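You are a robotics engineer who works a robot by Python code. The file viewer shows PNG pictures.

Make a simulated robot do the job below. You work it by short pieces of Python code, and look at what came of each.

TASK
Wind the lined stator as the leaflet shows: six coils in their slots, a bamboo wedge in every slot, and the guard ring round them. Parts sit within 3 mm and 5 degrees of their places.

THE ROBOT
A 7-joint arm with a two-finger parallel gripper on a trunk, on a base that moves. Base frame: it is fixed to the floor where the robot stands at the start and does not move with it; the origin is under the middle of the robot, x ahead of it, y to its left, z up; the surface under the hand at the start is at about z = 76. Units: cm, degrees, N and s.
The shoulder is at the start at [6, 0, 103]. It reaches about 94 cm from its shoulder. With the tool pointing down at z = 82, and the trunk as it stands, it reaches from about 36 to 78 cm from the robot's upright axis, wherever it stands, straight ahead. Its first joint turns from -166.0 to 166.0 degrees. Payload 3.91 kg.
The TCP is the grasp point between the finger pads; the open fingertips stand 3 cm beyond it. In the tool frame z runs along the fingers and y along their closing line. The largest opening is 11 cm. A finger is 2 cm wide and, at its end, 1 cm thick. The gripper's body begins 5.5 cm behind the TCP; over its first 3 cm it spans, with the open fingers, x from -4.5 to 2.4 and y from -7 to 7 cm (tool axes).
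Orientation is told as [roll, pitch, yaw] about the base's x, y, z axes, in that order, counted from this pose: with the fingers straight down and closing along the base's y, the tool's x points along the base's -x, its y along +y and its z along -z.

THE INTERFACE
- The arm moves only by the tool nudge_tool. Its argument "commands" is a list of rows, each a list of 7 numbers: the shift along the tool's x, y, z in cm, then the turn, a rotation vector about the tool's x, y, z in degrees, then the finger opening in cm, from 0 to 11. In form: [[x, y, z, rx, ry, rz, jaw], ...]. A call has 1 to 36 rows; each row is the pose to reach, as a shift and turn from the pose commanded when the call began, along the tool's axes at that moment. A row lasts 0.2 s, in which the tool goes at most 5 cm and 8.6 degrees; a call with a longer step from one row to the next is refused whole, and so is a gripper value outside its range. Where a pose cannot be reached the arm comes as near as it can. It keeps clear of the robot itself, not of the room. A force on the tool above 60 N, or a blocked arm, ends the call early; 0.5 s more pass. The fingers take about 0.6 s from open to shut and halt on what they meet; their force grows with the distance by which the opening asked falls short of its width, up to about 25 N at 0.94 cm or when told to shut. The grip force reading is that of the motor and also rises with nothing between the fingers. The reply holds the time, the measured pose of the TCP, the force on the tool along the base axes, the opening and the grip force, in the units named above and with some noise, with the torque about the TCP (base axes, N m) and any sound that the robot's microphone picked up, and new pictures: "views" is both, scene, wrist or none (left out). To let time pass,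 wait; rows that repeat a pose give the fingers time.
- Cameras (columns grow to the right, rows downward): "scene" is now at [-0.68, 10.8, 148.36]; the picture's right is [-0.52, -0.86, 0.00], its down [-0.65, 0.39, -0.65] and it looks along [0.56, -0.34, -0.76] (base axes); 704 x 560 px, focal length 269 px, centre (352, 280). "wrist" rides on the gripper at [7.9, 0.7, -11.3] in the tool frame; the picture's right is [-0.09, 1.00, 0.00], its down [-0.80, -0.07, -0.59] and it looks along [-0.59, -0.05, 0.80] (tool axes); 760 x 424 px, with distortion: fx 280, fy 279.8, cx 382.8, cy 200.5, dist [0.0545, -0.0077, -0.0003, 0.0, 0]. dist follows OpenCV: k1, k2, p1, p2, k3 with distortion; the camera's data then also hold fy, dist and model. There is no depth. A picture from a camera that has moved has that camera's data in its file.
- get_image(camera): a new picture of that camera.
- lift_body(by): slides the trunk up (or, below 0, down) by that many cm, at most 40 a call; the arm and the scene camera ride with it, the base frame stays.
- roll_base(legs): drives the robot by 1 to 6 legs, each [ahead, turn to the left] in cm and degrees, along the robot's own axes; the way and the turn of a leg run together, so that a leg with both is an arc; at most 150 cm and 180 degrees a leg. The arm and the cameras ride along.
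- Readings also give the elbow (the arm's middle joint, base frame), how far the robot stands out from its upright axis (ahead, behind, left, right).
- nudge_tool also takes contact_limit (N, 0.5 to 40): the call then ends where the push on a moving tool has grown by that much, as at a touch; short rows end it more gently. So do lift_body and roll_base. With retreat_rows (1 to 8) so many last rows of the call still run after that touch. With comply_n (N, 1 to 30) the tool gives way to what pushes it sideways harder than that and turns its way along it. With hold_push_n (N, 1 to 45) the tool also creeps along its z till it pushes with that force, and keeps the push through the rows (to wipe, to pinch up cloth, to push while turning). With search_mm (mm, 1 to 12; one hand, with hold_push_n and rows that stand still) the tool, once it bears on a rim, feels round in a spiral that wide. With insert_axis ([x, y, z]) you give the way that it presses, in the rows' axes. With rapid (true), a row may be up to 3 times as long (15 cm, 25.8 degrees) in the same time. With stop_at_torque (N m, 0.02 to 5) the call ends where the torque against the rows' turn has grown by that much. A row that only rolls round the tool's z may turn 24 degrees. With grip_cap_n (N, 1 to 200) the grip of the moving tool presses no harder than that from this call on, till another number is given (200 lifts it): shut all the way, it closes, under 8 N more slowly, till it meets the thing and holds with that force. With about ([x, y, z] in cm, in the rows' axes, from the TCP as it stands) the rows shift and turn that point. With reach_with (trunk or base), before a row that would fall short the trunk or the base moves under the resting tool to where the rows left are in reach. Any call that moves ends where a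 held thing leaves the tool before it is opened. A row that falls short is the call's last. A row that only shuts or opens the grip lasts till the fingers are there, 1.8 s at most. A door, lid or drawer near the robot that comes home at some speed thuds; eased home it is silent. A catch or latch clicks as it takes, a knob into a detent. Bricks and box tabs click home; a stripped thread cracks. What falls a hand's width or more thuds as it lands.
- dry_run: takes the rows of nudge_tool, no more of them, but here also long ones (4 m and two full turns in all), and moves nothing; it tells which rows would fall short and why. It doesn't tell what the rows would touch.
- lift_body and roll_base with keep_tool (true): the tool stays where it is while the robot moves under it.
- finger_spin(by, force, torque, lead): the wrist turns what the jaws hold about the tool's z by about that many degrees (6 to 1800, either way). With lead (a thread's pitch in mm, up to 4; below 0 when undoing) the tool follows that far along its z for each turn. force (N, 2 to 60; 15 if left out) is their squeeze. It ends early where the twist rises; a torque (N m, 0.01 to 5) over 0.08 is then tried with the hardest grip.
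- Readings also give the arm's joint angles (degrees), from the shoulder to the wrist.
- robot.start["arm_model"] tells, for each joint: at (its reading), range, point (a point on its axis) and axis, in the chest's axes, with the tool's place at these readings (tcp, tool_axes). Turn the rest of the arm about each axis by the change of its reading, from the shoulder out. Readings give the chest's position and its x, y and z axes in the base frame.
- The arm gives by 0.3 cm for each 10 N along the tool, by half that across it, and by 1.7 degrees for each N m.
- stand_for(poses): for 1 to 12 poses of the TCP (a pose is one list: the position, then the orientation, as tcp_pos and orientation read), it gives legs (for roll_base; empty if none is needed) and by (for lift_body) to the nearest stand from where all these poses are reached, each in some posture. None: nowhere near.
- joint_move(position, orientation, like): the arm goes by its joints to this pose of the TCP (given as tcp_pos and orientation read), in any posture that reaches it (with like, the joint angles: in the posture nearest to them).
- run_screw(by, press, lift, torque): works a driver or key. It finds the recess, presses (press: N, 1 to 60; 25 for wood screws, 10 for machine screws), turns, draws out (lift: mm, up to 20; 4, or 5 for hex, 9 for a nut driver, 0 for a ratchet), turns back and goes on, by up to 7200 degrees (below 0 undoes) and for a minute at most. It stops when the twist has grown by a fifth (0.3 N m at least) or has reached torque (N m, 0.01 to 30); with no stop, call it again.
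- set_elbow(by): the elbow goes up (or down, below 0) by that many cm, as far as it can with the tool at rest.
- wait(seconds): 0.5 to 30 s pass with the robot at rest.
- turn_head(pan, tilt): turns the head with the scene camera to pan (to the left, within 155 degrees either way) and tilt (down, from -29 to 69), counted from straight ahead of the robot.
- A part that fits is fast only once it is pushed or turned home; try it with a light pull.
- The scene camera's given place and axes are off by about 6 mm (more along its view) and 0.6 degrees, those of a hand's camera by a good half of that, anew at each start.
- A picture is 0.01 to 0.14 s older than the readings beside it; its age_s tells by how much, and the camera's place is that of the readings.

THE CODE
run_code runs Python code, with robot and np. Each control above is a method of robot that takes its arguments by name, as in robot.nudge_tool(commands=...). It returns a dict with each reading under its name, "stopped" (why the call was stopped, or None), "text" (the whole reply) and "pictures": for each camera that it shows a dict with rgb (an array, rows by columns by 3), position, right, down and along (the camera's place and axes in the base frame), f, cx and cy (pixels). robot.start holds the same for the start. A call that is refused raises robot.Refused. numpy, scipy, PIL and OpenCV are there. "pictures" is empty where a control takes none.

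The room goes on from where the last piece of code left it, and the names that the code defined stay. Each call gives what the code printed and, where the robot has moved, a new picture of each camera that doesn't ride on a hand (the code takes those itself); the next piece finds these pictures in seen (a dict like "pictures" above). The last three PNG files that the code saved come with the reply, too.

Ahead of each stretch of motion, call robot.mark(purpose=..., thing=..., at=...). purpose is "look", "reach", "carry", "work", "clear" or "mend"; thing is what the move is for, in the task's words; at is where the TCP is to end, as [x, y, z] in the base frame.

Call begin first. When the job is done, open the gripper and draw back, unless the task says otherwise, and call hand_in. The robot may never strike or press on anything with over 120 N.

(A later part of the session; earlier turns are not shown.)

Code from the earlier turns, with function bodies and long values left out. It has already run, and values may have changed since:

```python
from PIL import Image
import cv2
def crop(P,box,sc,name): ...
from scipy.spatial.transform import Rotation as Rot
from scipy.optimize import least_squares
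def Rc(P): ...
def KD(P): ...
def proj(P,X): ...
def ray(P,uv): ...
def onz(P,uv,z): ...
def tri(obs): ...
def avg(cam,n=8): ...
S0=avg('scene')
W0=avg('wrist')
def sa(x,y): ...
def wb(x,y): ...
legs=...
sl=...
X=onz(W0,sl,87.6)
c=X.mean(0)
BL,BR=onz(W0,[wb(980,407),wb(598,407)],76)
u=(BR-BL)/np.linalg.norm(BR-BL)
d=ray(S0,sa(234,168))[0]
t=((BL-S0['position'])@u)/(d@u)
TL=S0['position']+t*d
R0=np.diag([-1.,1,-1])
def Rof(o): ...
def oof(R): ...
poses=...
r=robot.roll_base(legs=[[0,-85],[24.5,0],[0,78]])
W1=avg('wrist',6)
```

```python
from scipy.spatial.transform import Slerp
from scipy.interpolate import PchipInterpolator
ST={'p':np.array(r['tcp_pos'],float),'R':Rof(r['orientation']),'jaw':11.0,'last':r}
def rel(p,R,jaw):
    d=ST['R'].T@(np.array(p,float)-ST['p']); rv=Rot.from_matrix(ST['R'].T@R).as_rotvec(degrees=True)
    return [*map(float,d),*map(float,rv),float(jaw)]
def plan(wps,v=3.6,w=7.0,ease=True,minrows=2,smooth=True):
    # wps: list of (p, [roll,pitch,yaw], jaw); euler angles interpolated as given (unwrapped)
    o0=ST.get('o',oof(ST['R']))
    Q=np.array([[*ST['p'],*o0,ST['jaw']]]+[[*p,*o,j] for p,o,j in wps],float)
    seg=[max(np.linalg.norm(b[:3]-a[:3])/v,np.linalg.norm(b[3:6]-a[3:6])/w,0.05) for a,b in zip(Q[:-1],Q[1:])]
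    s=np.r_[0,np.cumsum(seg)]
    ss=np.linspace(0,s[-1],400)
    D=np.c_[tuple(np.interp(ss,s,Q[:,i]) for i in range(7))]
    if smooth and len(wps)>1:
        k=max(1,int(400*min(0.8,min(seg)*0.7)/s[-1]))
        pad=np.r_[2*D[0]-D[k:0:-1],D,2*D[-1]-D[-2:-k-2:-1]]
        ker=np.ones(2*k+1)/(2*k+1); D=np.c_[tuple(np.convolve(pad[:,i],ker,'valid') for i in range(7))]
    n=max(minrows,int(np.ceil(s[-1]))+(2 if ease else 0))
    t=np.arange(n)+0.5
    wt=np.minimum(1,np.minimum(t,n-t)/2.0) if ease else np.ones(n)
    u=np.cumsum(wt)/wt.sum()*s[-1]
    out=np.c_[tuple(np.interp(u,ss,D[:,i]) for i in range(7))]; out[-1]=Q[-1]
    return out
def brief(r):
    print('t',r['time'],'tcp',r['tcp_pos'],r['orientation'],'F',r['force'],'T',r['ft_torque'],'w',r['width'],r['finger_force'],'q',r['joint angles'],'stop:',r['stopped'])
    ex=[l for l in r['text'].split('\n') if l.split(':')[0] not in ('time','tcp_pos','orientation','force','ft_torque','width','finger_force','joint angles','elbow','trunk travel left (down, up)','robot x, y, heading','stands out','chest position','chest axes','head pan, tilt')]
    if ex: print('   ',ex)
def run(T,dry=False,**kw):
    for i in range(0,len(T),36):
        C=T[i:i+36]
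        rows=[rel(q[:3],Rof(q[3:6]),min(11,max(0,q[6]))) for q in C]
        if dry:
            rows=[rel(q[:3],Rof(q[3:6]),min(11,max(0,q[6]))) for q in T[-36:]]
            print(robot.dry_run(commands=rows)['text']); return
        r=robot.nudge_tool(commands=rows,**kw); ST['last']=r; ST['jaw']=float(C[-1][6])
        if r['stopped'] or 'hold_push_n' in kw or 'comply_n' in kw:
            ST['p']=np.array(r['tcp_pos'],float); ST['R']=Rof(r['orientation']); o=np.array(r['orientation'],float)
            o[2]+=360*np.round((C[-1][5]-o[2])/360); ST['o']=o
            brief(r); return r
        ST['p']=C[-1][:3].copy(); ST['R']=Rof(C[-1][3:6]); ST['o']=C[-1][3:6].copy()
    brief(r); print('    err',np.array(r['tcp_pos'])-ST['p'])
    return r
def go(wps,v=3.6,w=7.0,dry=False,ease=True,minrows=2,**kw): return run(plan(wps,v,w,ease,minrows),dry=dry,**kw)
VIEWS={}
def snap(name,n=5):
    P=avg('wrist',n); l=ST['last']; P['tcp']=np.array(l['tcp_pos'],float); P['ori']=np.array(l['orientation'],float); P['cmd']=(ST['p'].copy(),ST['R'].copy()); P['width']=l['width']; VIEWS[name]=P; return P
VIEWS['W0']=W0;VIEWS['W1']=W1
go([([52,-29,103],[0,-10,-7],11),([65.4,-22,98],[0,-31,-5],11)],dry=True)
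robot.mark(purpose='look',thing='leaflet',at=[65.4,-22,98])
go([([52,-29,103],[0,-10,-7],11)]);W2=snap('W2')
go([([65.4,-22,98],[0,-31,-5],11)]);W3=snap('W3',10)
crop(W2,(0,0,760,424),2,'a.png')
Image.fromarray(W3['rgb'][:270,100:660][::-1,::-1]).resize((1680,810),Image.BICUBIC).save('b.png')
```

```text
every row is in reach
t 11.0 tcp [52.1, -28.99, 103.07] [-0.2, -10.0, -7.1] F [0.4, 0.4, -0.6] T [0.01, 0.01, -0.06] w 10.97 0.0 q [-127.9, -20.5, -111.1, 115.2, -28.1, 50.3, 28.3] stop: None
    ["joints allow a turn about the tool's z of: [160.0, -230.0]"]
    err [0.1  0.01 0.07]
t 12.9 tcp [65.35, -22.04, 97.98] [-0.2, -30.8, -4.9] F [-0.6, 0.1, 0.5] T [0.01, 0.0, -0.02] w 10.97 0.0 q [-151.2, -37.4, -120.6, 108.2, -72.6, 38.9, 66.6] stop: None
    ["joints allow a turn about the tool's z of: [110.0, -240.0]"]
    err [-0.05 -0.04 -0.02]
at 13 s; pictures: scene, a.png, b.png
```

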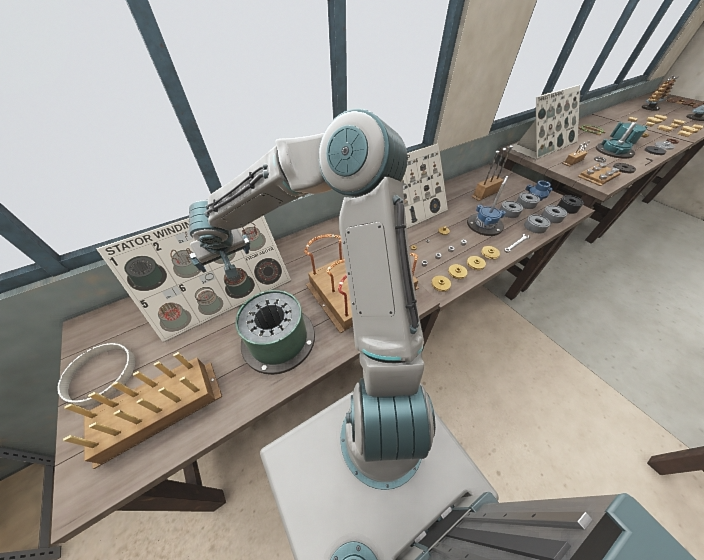

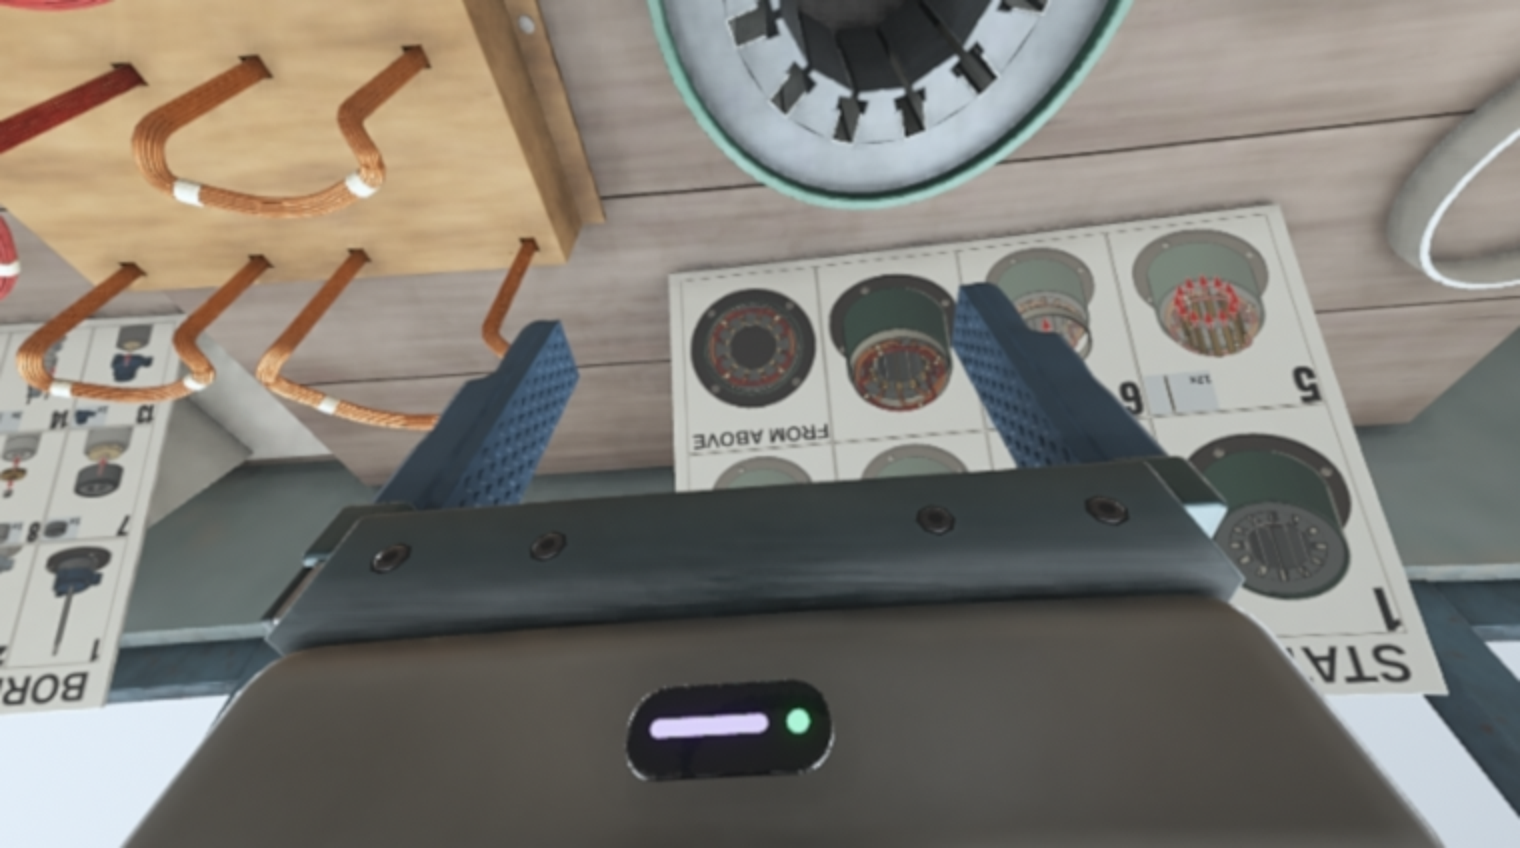

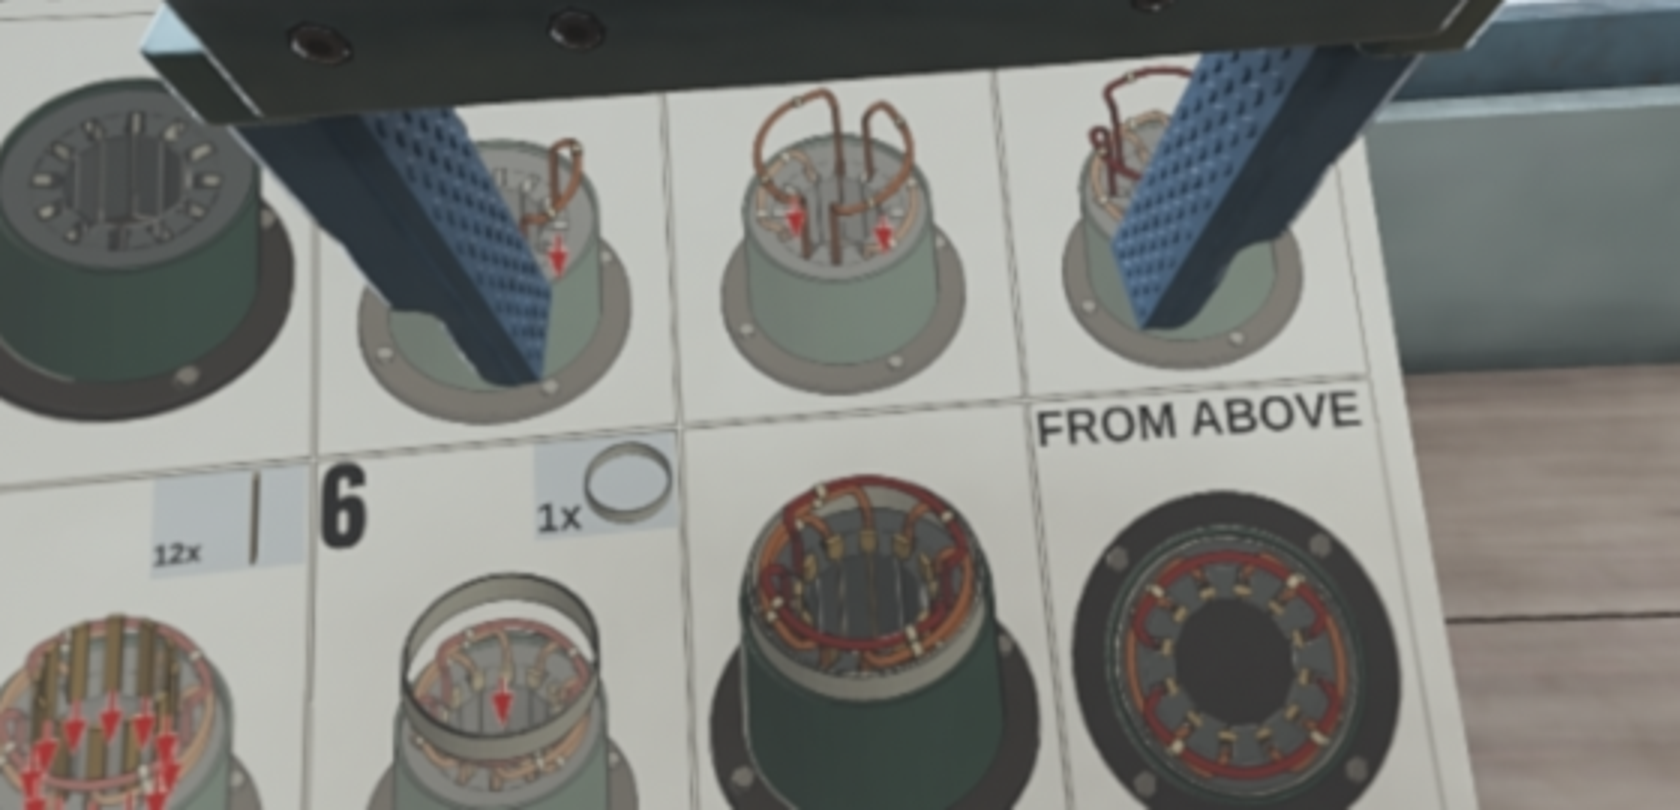

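```python
def big(P,box,sc,name,flip=False,sharp=True,gain=1.0):
    a=P['f32'] if 'f32' in P else P['rgb'].astype(np.float32)
    if sharp: a=a+1.2*(a-cv2.GaussianBlur(a,(0,0),1.3))
    x0,y0,x1,y1=[int(v) for v in box]; a=a[max(0,y0):y1,max(0,x0):x1]
    a=cv2.resize(a,None,fx=sc,fy=sc,interpolation=cv2.INTER_CUBIC)*gain
    if flip:a=a[::-1,::-1]
    a=np.ascontiguousarray(np.clip(a,0,255).astype(np.uint8))
    if name: Image.fromarray(a).save(name)
    return a
big(W3,(180,0,430,130),6.5,'a.png',True,gain=1.3)
big(W3,(220,130,560,260),5,'b.png',True,gain=1.3)
big(W2,(330,95,690,260),4.5,'c.png',True,gain=1.2)
```

```text
at 13 s; pictures: a.png, b.png, c.png
```

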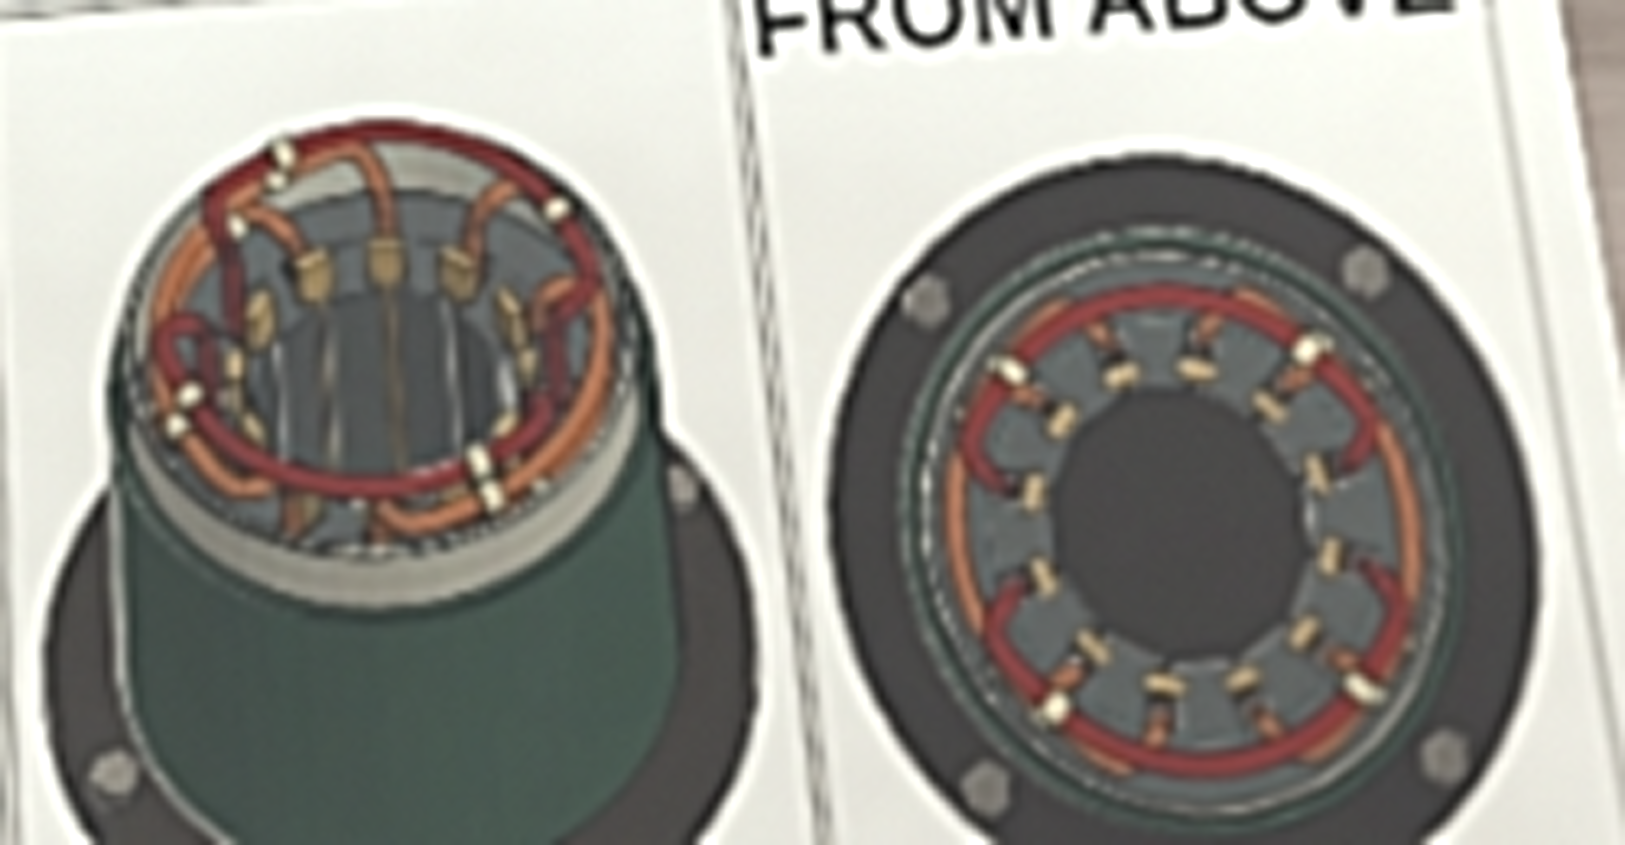

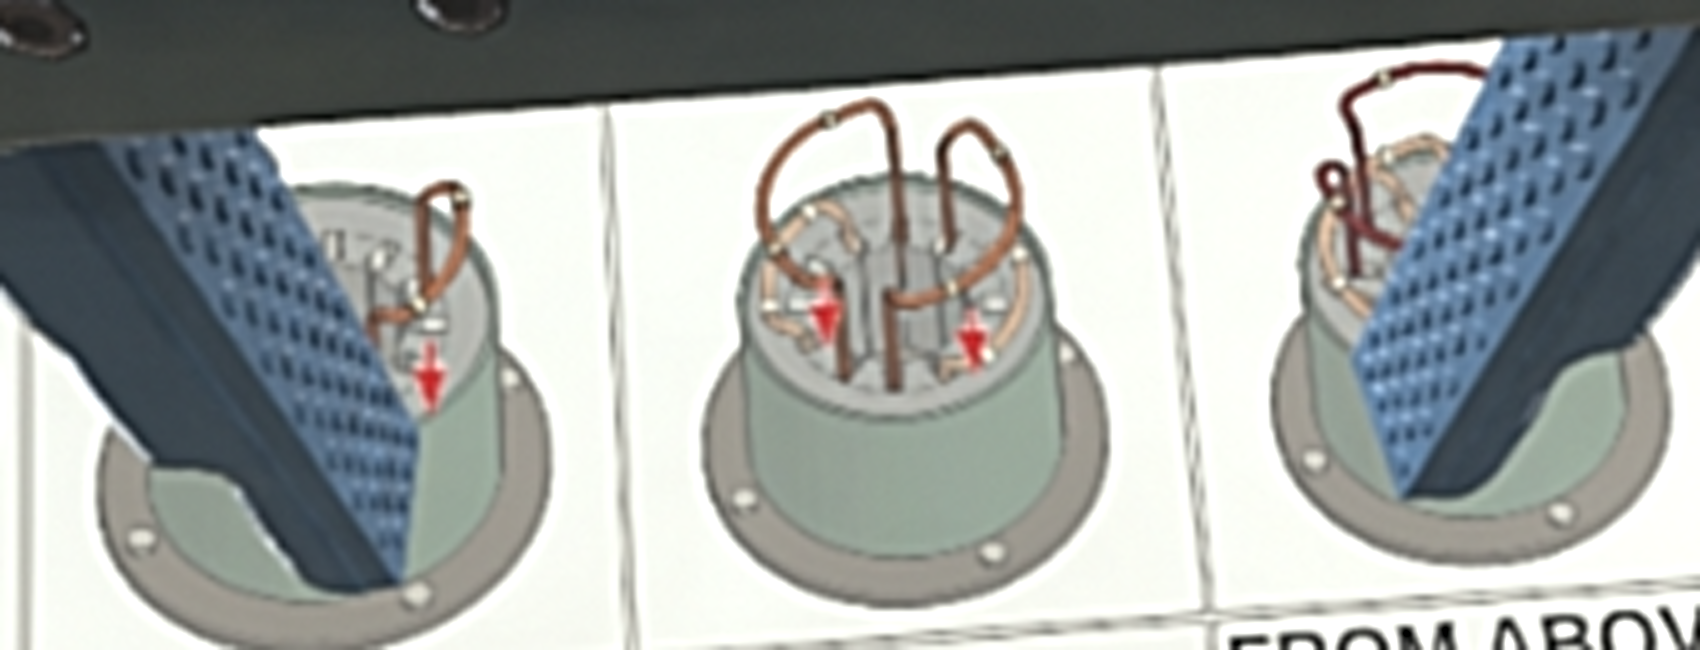

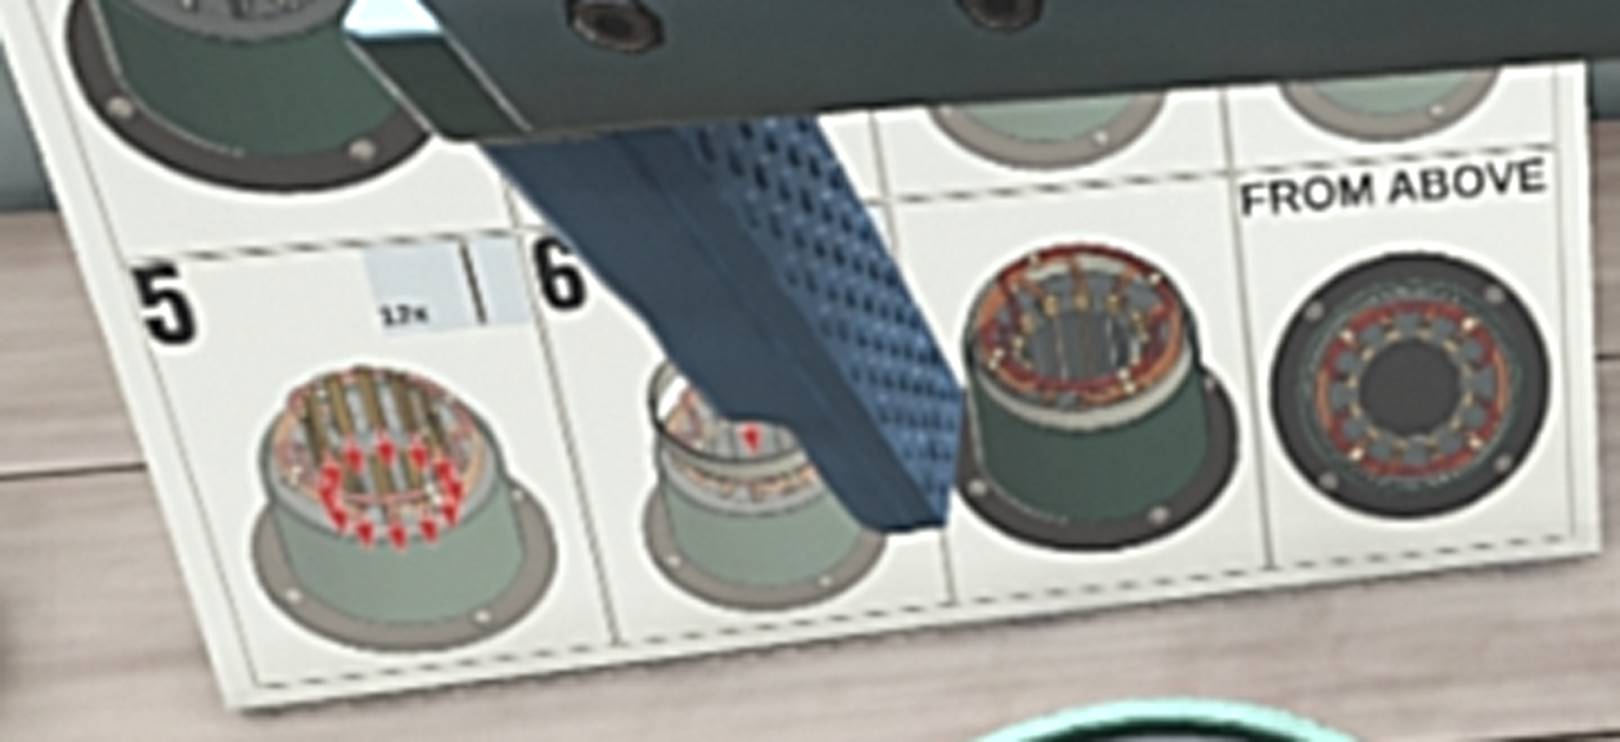

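```python
def rect(P,c,z,half,ppc=40,yaw=0,sharp=True):
    # top view, up = +x', left = +y'
    n=int(2*half*ppc); g=(half-(np.arange(n)+.5)/ppc); A,B=np.meshgrid(g,g,indexing='ij')
    cs,sn=np.cos(np.radians(yaw)),np.sin(np.radians(yaw))
    X=np.c_[(c[0]+cs*A-sn*B).ravel(),(c[1]+sn*A+cs*B).ravel(),np.full(A.size,z)]
    uv=proj(P,X).astype(np.float32).reshape(n,n,2); a=P['f32']
    if sharp: a=a+1.2*(a-cv2.GaussianBlur(a,(0,0),1.3))
    return np.clip(cv2.remap(a,uv[...,0],uv[...,1],cv2.INTER_CUBIC),0,255).astype(np.uint8)
Image.fromarray(np.hstack([rect(P,(47.6,-23.5),87.6,10,28,-7.6) for P in (W0,W1,W2)])).save('a.png')
big(W2,(320,0,570,110),6.5,'b.png')
big(W2,(0,10,280,230),5.5,'c.png')
```

```text
at 13 s; pictures: a.png, b.png, c.png
```

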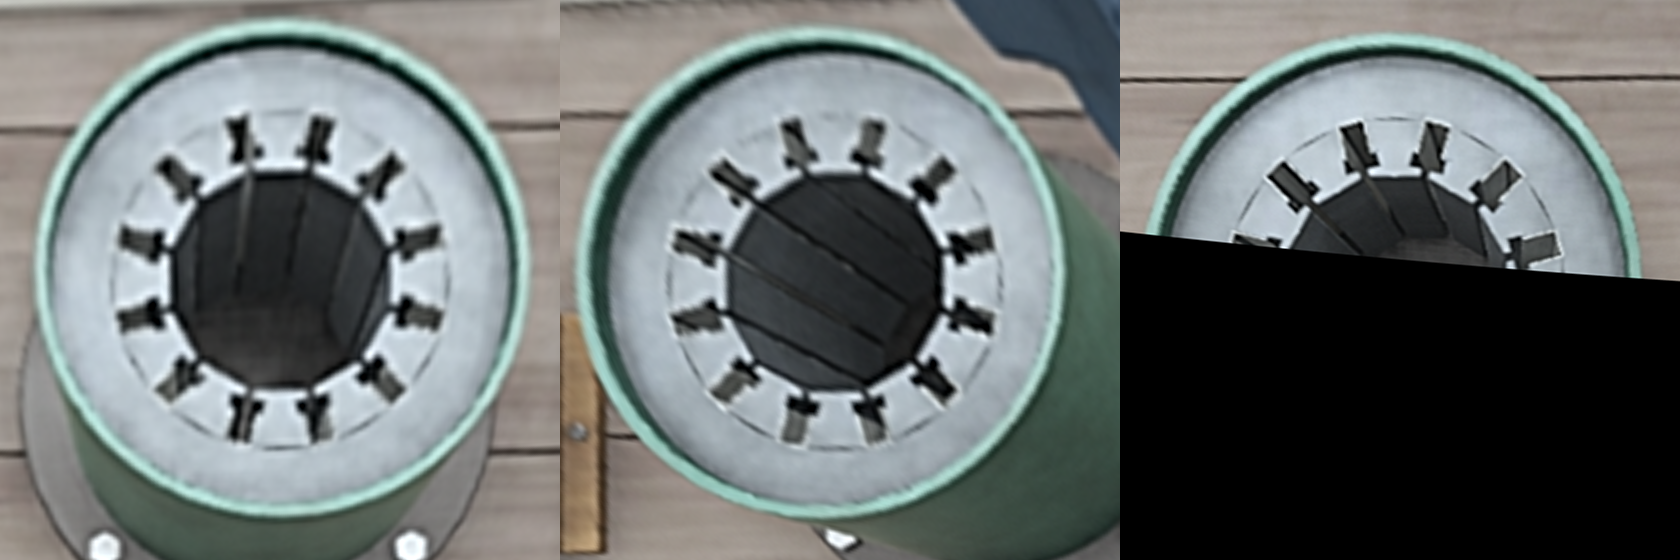

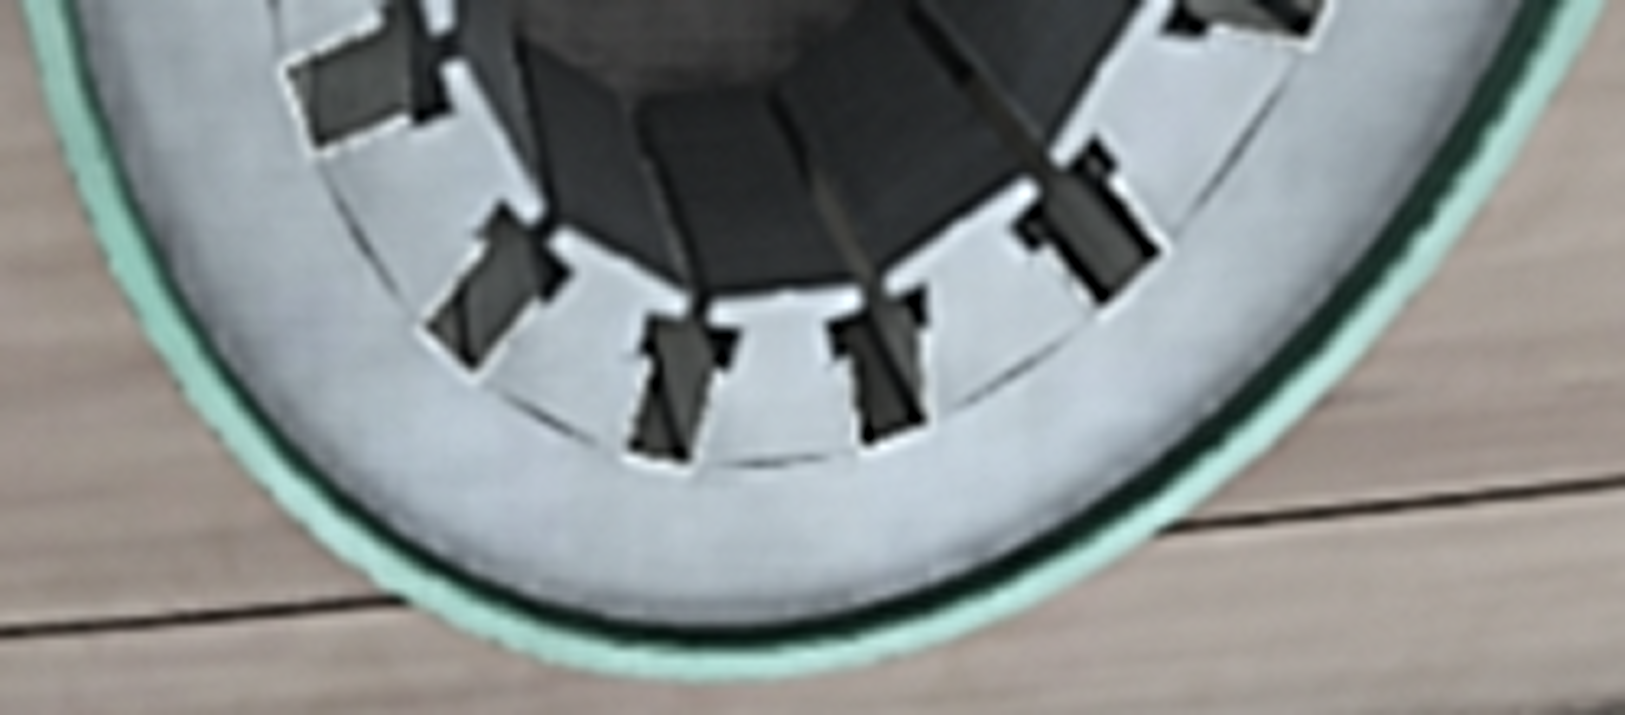

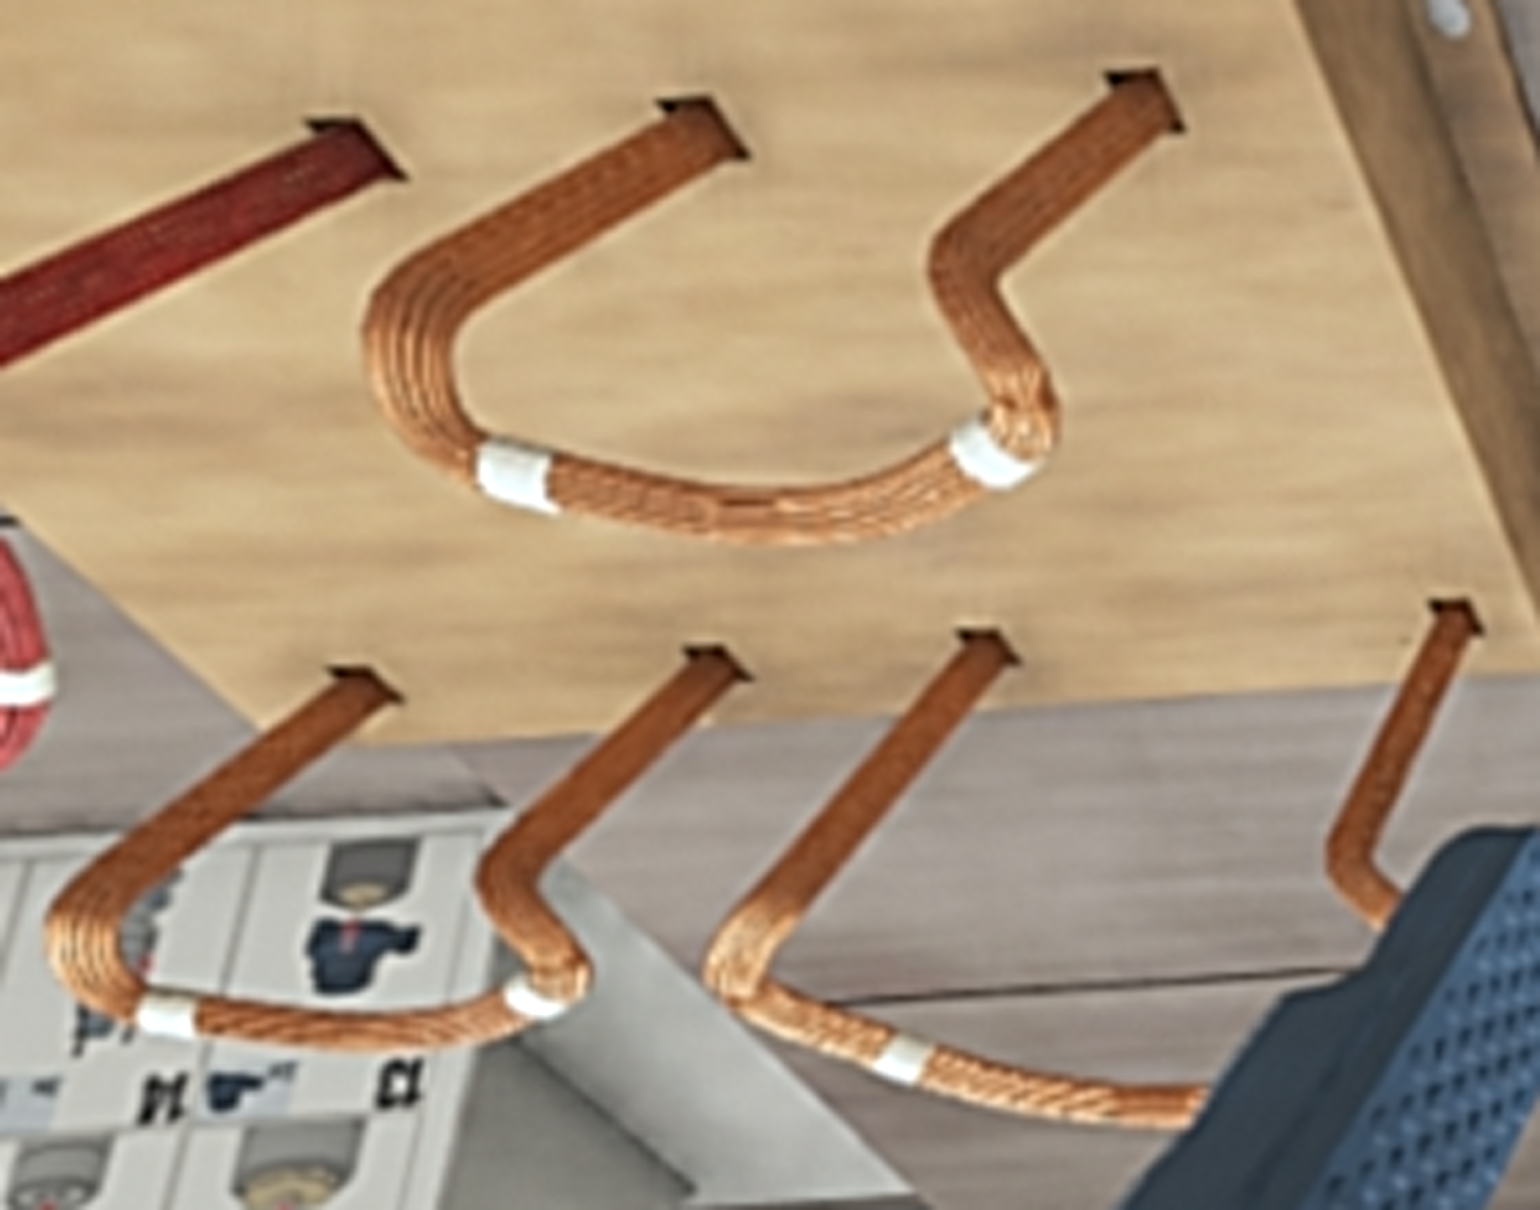

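```python
from scipy.ndimage import map_coordinates
HE=np.zeros(6)   # hand-eye correction in camera frame: t (cm), rotvec (deg)
def cam(P,he=None,dv=None):
    he=HE if he is None else he
    Q=dict(P); R=Rc(P).T; u,_,vt=np.linalg.svd(R); R=u@vt
    p=P['position']+R@he[:3]; R=R@Rot.from_rotvec(he[3:],degrees=True).as_matrix()
    if dv is None: dv=P.get('dv')
    if dv is not None:
        t=P.get('tcp',P['position']); D=Rot.from_rotvec(dv[3:],degrees=True).as_matrix(); p=t+D@(p-t)+dv[:3]; R=D@R
    Q['position']=p;Q['right'],Q['down'],Q['along']=R.T; return Q
def gray(P):
    if 'g' not in P: P['g']=P['f32'].mean(2)
    return P['g']
def cop(P):
    if 'cop' not in P:
        a=P['f32'];P['cop']=400*(a[...,0]-a[...,1])/(a.sum(2)+30)
    return P['cop']
def search(img,uv,n,sign,rng=2.5,thr=4):
    # along the normal n find the strongest gradient of given sign; returns offset, strength
    t=np.arange(-rng-.5,rng+.51,0.25); pts=uv[:,None,:]+n[:,None,:]*t[None,:,None]
    tg=np.c_[-n[:,1],n[:,0]]
    v=sum(map_coordinates(img,[pts[...,1]+k*tg[:,1:2],pts[...,0]+k*tg[:,0:1]],order=3,mode='nearest',prefilter=False) for k in(-.7,0,.7))/3
    g=(v[:,4:]-v[:,:-4]); tt=t[2:-2]
    g=g*np.asarray(sign).reshape(-1,1) if sign is not None else np.abs(g)
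    i=g.argmax(1); ok=(i>0)&(i<len(tt)-1); i=np.clip(i,1,len(tt)-2); a=np.arange(len(uv))
    y0,y1,y2=g[a,i-1],g[a,i],g[a,i+1]; off=tt[i]+0.25*0.5*(y0-y2)/np.minimum(y0-2*y1+y2,-1e-6)
    ok&=(y1>thr)&(uv[:,0]>3)&(uv[:,0]<756)&(uv[:,1]>3)&(uv[:,1]<420)
    return off,y1,ok
SP=dict(cx=47.6,cy=-23.5,z=87.6,yaw=-7.6,ro=5.9,hw=0.42,g0=4.25,g1=4.7,gw=0.66,rb=3.85,Ro=8.7,h=0.5)
def stator_edges(s,parts=('out','side','g0','bore','rim')):
    Xs=[];Ns=[];tag=[]
    for k in range(12):
        a=np.radians(s['yaw']+15+30*k); e=np.array([np.cos(a),np.sin(a),0]); t=np.array([-e[1],e[0],0]); c=np.array([s['cx'],s['cy'],s['z']])
        def add(p,n,g): Xs.append(p);Ns.append(n);tag.append((k,g))
        if 'out' in parts:
            for v in(-.15,.15): add(c+e*s['ro']+t*v,e,'out')
        if 'side' in parts:
            for sg in(-1,1):
                for rr in(5.1,5.35,5.6): add(c+e*rr+t*sg*s['hw'],t*sg,'side')
        if 'g0' in parts:
            for sg in(-1,1): add(c+e*(s['g0']+s['g1'])/2+t*sg*s['gw'],t*sg,'gw'); add(c+e*s['g0']+t*sg*0.42,-e,'g0')
        a2=a+np.radians(15); e2=np.array([np.cos(a2),np.sin(a2),0]); t2=np.array([-e2[1],e2[0],0])
        if 'bore' in parts:
            for v in(-.35,0,.35): add(c+e2*s['rb']+t2*v,e2,'bore')
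    return np.array(Xs),np.array(Ns),tag
def imnormal(C,X,N):
    T=np.cross([0,0,1.],N); uv=proj(C,X); t=proj(C,X+0.02*T)-uv; t/=np.linalg.norm(t,axis=1)[:,None]; n=np.c_[-t[:,1],t[:,0]]
    n*=np.sign(((proj(C,X+0.02*N)-uv)*n).sum(1))[:,None]; return uv,n
def stator_obs(P,C,s,rng=2.0,mask=None):
    X,N,tag=stator_edges(s); uv,n=imnormal(C,X,N); off,g,ok=search(gray(P),uv,n,np.ones(len(uv)),rng,10)
    if mask is not None: ok&=mask(uv,tag)
    return uv+n*off[:,None],n,ok
def fit_stator_single(P,s,keys=('cx','cy','yaw','z'),rngs=(3,2,1.5,1.5),mask=None,C=None):
    s=dict(s);C=cam(P) if C is None else C
    for rng in rngs:
        q,n,ok=stator_obs(P,C,s,rng,mask)
        def f(x):
            t=dict(s);t.update(zip(keys,x)); return (((proj(C,stator_edges(t)[0])-q)*n).sum(1))[ok]
        o=least_squares(f,[s[k] for k in keys],loss='soft_l1',f_scale=0.3); s.update(zip(keys,o.x))
    return s,np.sqrt(np.mean(o.fun**2)),int(ok.sum())
for nm in('W0','W1','W2'):
    s,e,n=fit_stator_single(VIEWS[nm],SP,keys=('cx','cy','yaw','ro','hw','g0','gw','rb'));print(nm,{k:round(float(v),3) for k,v in s.items()},e,n)
for nm in('W0','W1','W2'):
    s,e,n=fit_stator_single(VIEWS[nm],SP);print(nm,{k:round(float(v),3) for k,v in s.items()},e,n)
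```

```text
W0 {'cx': 47.626, 'cy': -23.512, 'z': 87.6, 'yaw': -7.378, 'ro': 5.967, 'hw': 0.391, 'g0': 4.374, 'g1': 4.7, 'gw': 0.587, 'rb': 3.942, 'Ro': 8.7, 'h': 0.5} 0.15090416514612412 180
W1 {'cx': 47.56, 'cy': -23.295, 'z': 87.6, 'yaw': -7.337, 'ro': 5.913, 'hw': 0.385, 'g0': 4.314, 'g1': 4.7, 'gw': 0.589, 'rb': 3.899, 'Ro': 8.7, 'h': 0.5} 0.2219086613642519 180
W2 {'cx': 47.358, 'cy': -23.285, 'z': 87.6, 'yaw': -7.397, 'ro': 6.021, 'hw': 0.418, 'g0': 4.347, 'g1': 4.7, 'gw': 0.609, 'rb': 3.974, 'Ro': 8.7, 'h': 0.5} 0.14908688966690478 77
W0 {'cx': 47.288, 'cy': -23.396, 'z': 88.298, 'yaw': -7.395, 'ro': 5.9, 'hw': 0.42, 'g0': 4.25, 'g1': 4.7, 'gw': 0.66, 'rb': 3.85, 'Ro': 8.7, 'h': 0.5} 0.33407222901911304 180
W1 {'cx': 47.411, 'cy': -23.474, 'z': 87.894, 'yaw': -7.326, 'ro': 5.9, 'hw': 0.42, 'g0': 4.25, 'g1': 4.7, 'gw': 0.66, 'rb': 3.85, 'Ro': 8.7, 'h': 0.5} 0.3887381972029521 180
W2 {'cx': 47.243, 'cy': -23.366, 'z': 88.18, 'yaw': -7.407, 'ro': 5.9, 'hw': 0.42, 'g0': 4.25, 'g1': 4.7, 'gw': 0.66, 'rb': 3.85, 'Ro': 8.7, 'h': 0.5} 0.4501272535202504 77
at 13 s; pictures: none, as the robot has not moved
```

```python
def blob(P,uv,r=5):
    a=P['f32'];x,y=int(round(uv[0])),int(round(uv[1])); sub=a[y-r:y+r+1,x-r:x+r+1]
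    w=np.clip(sub[...,2]-170,0,None)*(sub[...,0]-sub[...,2]<35); yy,xx=np.mgrid[y-r:y+r+1,x-r:x+r+1]
    if w.sum()<1: return np.array(uv,float)
    return np.array([(w*xx).sum(),(w*yy).sum()])/w.sum()
ties={'medA_R':{'W1':(500,271)},'medA_L':{'W0':(129,247),'W1':(643,255)},'redA_R':{'W0':(209,257),'W1':(727,250)},'redA_L':{'W0':(368,266),'W1':(872,233)},
'redB_R':{'W0':(52,383)},'redB_L':{'W0':(198,390),'W1':(672,391),'W2':(8,268)},
'smA_R':{'W0':(317,358),'W1':(762,347),'W2':(187,192)},'smA_L':{'W0':(415,362),'W1':(842,338),'W2':(360,184)},
'smB_R':{'W0':(173,456),'W1':(606,463),'W2':(60,390)},'smB_L':{'W0':(263,458),'W1':(682,456),'W2':(193,383)},
'medB_R':{'W0':(351,481),'W1':(764,469),'W2':(327,405)}}
TT={}
for k,v in ties.items():
    if len(v)>1:
        TT[k]=[(n,blob(VIEWS[n],wb(*p),4 if n!='W2' else 7)) for n,p in v.items()]
        print(k,*tri([(VIEWS[n],p) for n,p in TT[k]]))
holes={'medA_R':{'W0':(52,135),'W1':(518,174)},'medA_L':{'W0':(215,146),'W1':(655,156)},'redA_R':{'W0':(286,151),'W1':(715,148)},'redA_L':{'W0':(437,162),'W1':(858,128)},
'redB_R':{'W0':(144,273),'W1':(566,298),},'redB_L':{'W0':(284,281),'W1':(684,283),'W2':(128,75)},'smA_R':{'W0':(361,286),'W2':(255,67)},'smA_L':{'W0':(458,288),'W2':(416,57)},
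'smB_R':{'W0':(230,378),'W1':(613,389),'W2':(132,269)},'smB_L':{'W0':(320,381),'W1':(692,381),'W2':(260,261)},'medB_R':{'W0':(387,383),'W1':(753,375),'W2':(359,255)},'medB_L':{'W1':(863,363),'W2':(529,244)}}
HH={}
for k,v in holes.items():
    HH[k],e=tri([(VIEWS[n],wb(*p)) for n,p in v.items()]);print('hole',k,HH[k],np.array(e))
```

```text
medA_L [ 39.64 -57.91  91.01] [0.5106159589363329, 0.45616726900047505]
redA_R [ 40.12 -52.33  92.23] [0.04013678379991557, 0.03157795311937997]
redA_L [ 41.4  -43.34  92.13] [0.4359848041424766, 0.4338073212851497]
redB_L [ 49.52 -59.64  92.02] [2.1355284345626955, 0.39660762483334033, 3.116253561133396]
smA_R [ 48.91 -52.41  89.81] [0.5125128302077981, 0.10207811157448625, 1.0484433209874928]
smA_L [ 50.05 -45.89  89.35] [0.954630431503779, 0.5258365722018292, 0.9206512209652619]
smB_R [ 56.85 -68.5   90.11] [1.5787670424317832, 0.6902870131774551, 1.2222627475480952]
smB_L [ 57.83 -61.77  89.94] [0.7095003998233269, 0.2975227539346127, 0.6163446646194298]
medB_R [ 60.04 -55.14  91.02] [0.7342798051803049, 0.1285901637300377, 0.85892361861421]
hole medA_R [ 34.46 -67.42  81.84] [0.26 0.21]
hole medA_L [ 35.76 -57.08  81.83] [0.05 0.03]
hole redA_R [ 36.42 -52.69  81.5 ] [0.08 0.08]
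hole redA_L [ 37.79 -42.32  81.58] [0.27 0.27]
hole redB_R [ 44.38 -68.52  82.18] [0.21 0.19]
hole redB_L [ 45.77 -58.43  81.8 ] [1.02 0.2  1.63]
hole smA_R [ 46.34 -51.72  82.77] [1.32 2.21]
hole smA_L [ 47.35 -44.52  82.28] [0.59 1.03]
hole smB_R [ 54.53 -68.83  81.75] [1.17 0.31 1.29]
hole smB_L [ 55.49 -61.11  81.8 ] [1.12 0.19 1.47]
hole medB_R [ 56.3  -55.28  81.72] [1.14 0.11 1.76]
hole medB_L [ 57.75 -44.94  81.36] [0.48 0.78]
at 13 s; pictures: none, as the robot has not moved
```

```python
wp=[([58,-36,103],[0,-12,-50],7),([50.3,-49.3,98.5],[0,0,-97.6],3.6)]
go(wp,dry=True)
robot.mark(purpose='reach',thing='first small coil',at=[50.3,-49.3,92])
go(wp);W4=snap('W4',8)
big(W4,(0,0,760,300),2.2,'a.png')
```

```text
every row is in reach
t 16.8 tcp [50.31, -49.48, 98.48] [-0.3, 0.0, -97.6] F [-0.5, 0.8, 0.3] T [0.01, 0.03, -0.01] w 3.63 0.0 q [-119.9, -33.0, -125.2, 103.3, -30.8, 60.2, 94.4] stop: None
    ["joints allow a turn about the tool's z of: [90.0, -290.0]"]
    err [ 0.01 -0.18 -0.02]
at 17 s; pictures: scene, a.png
```

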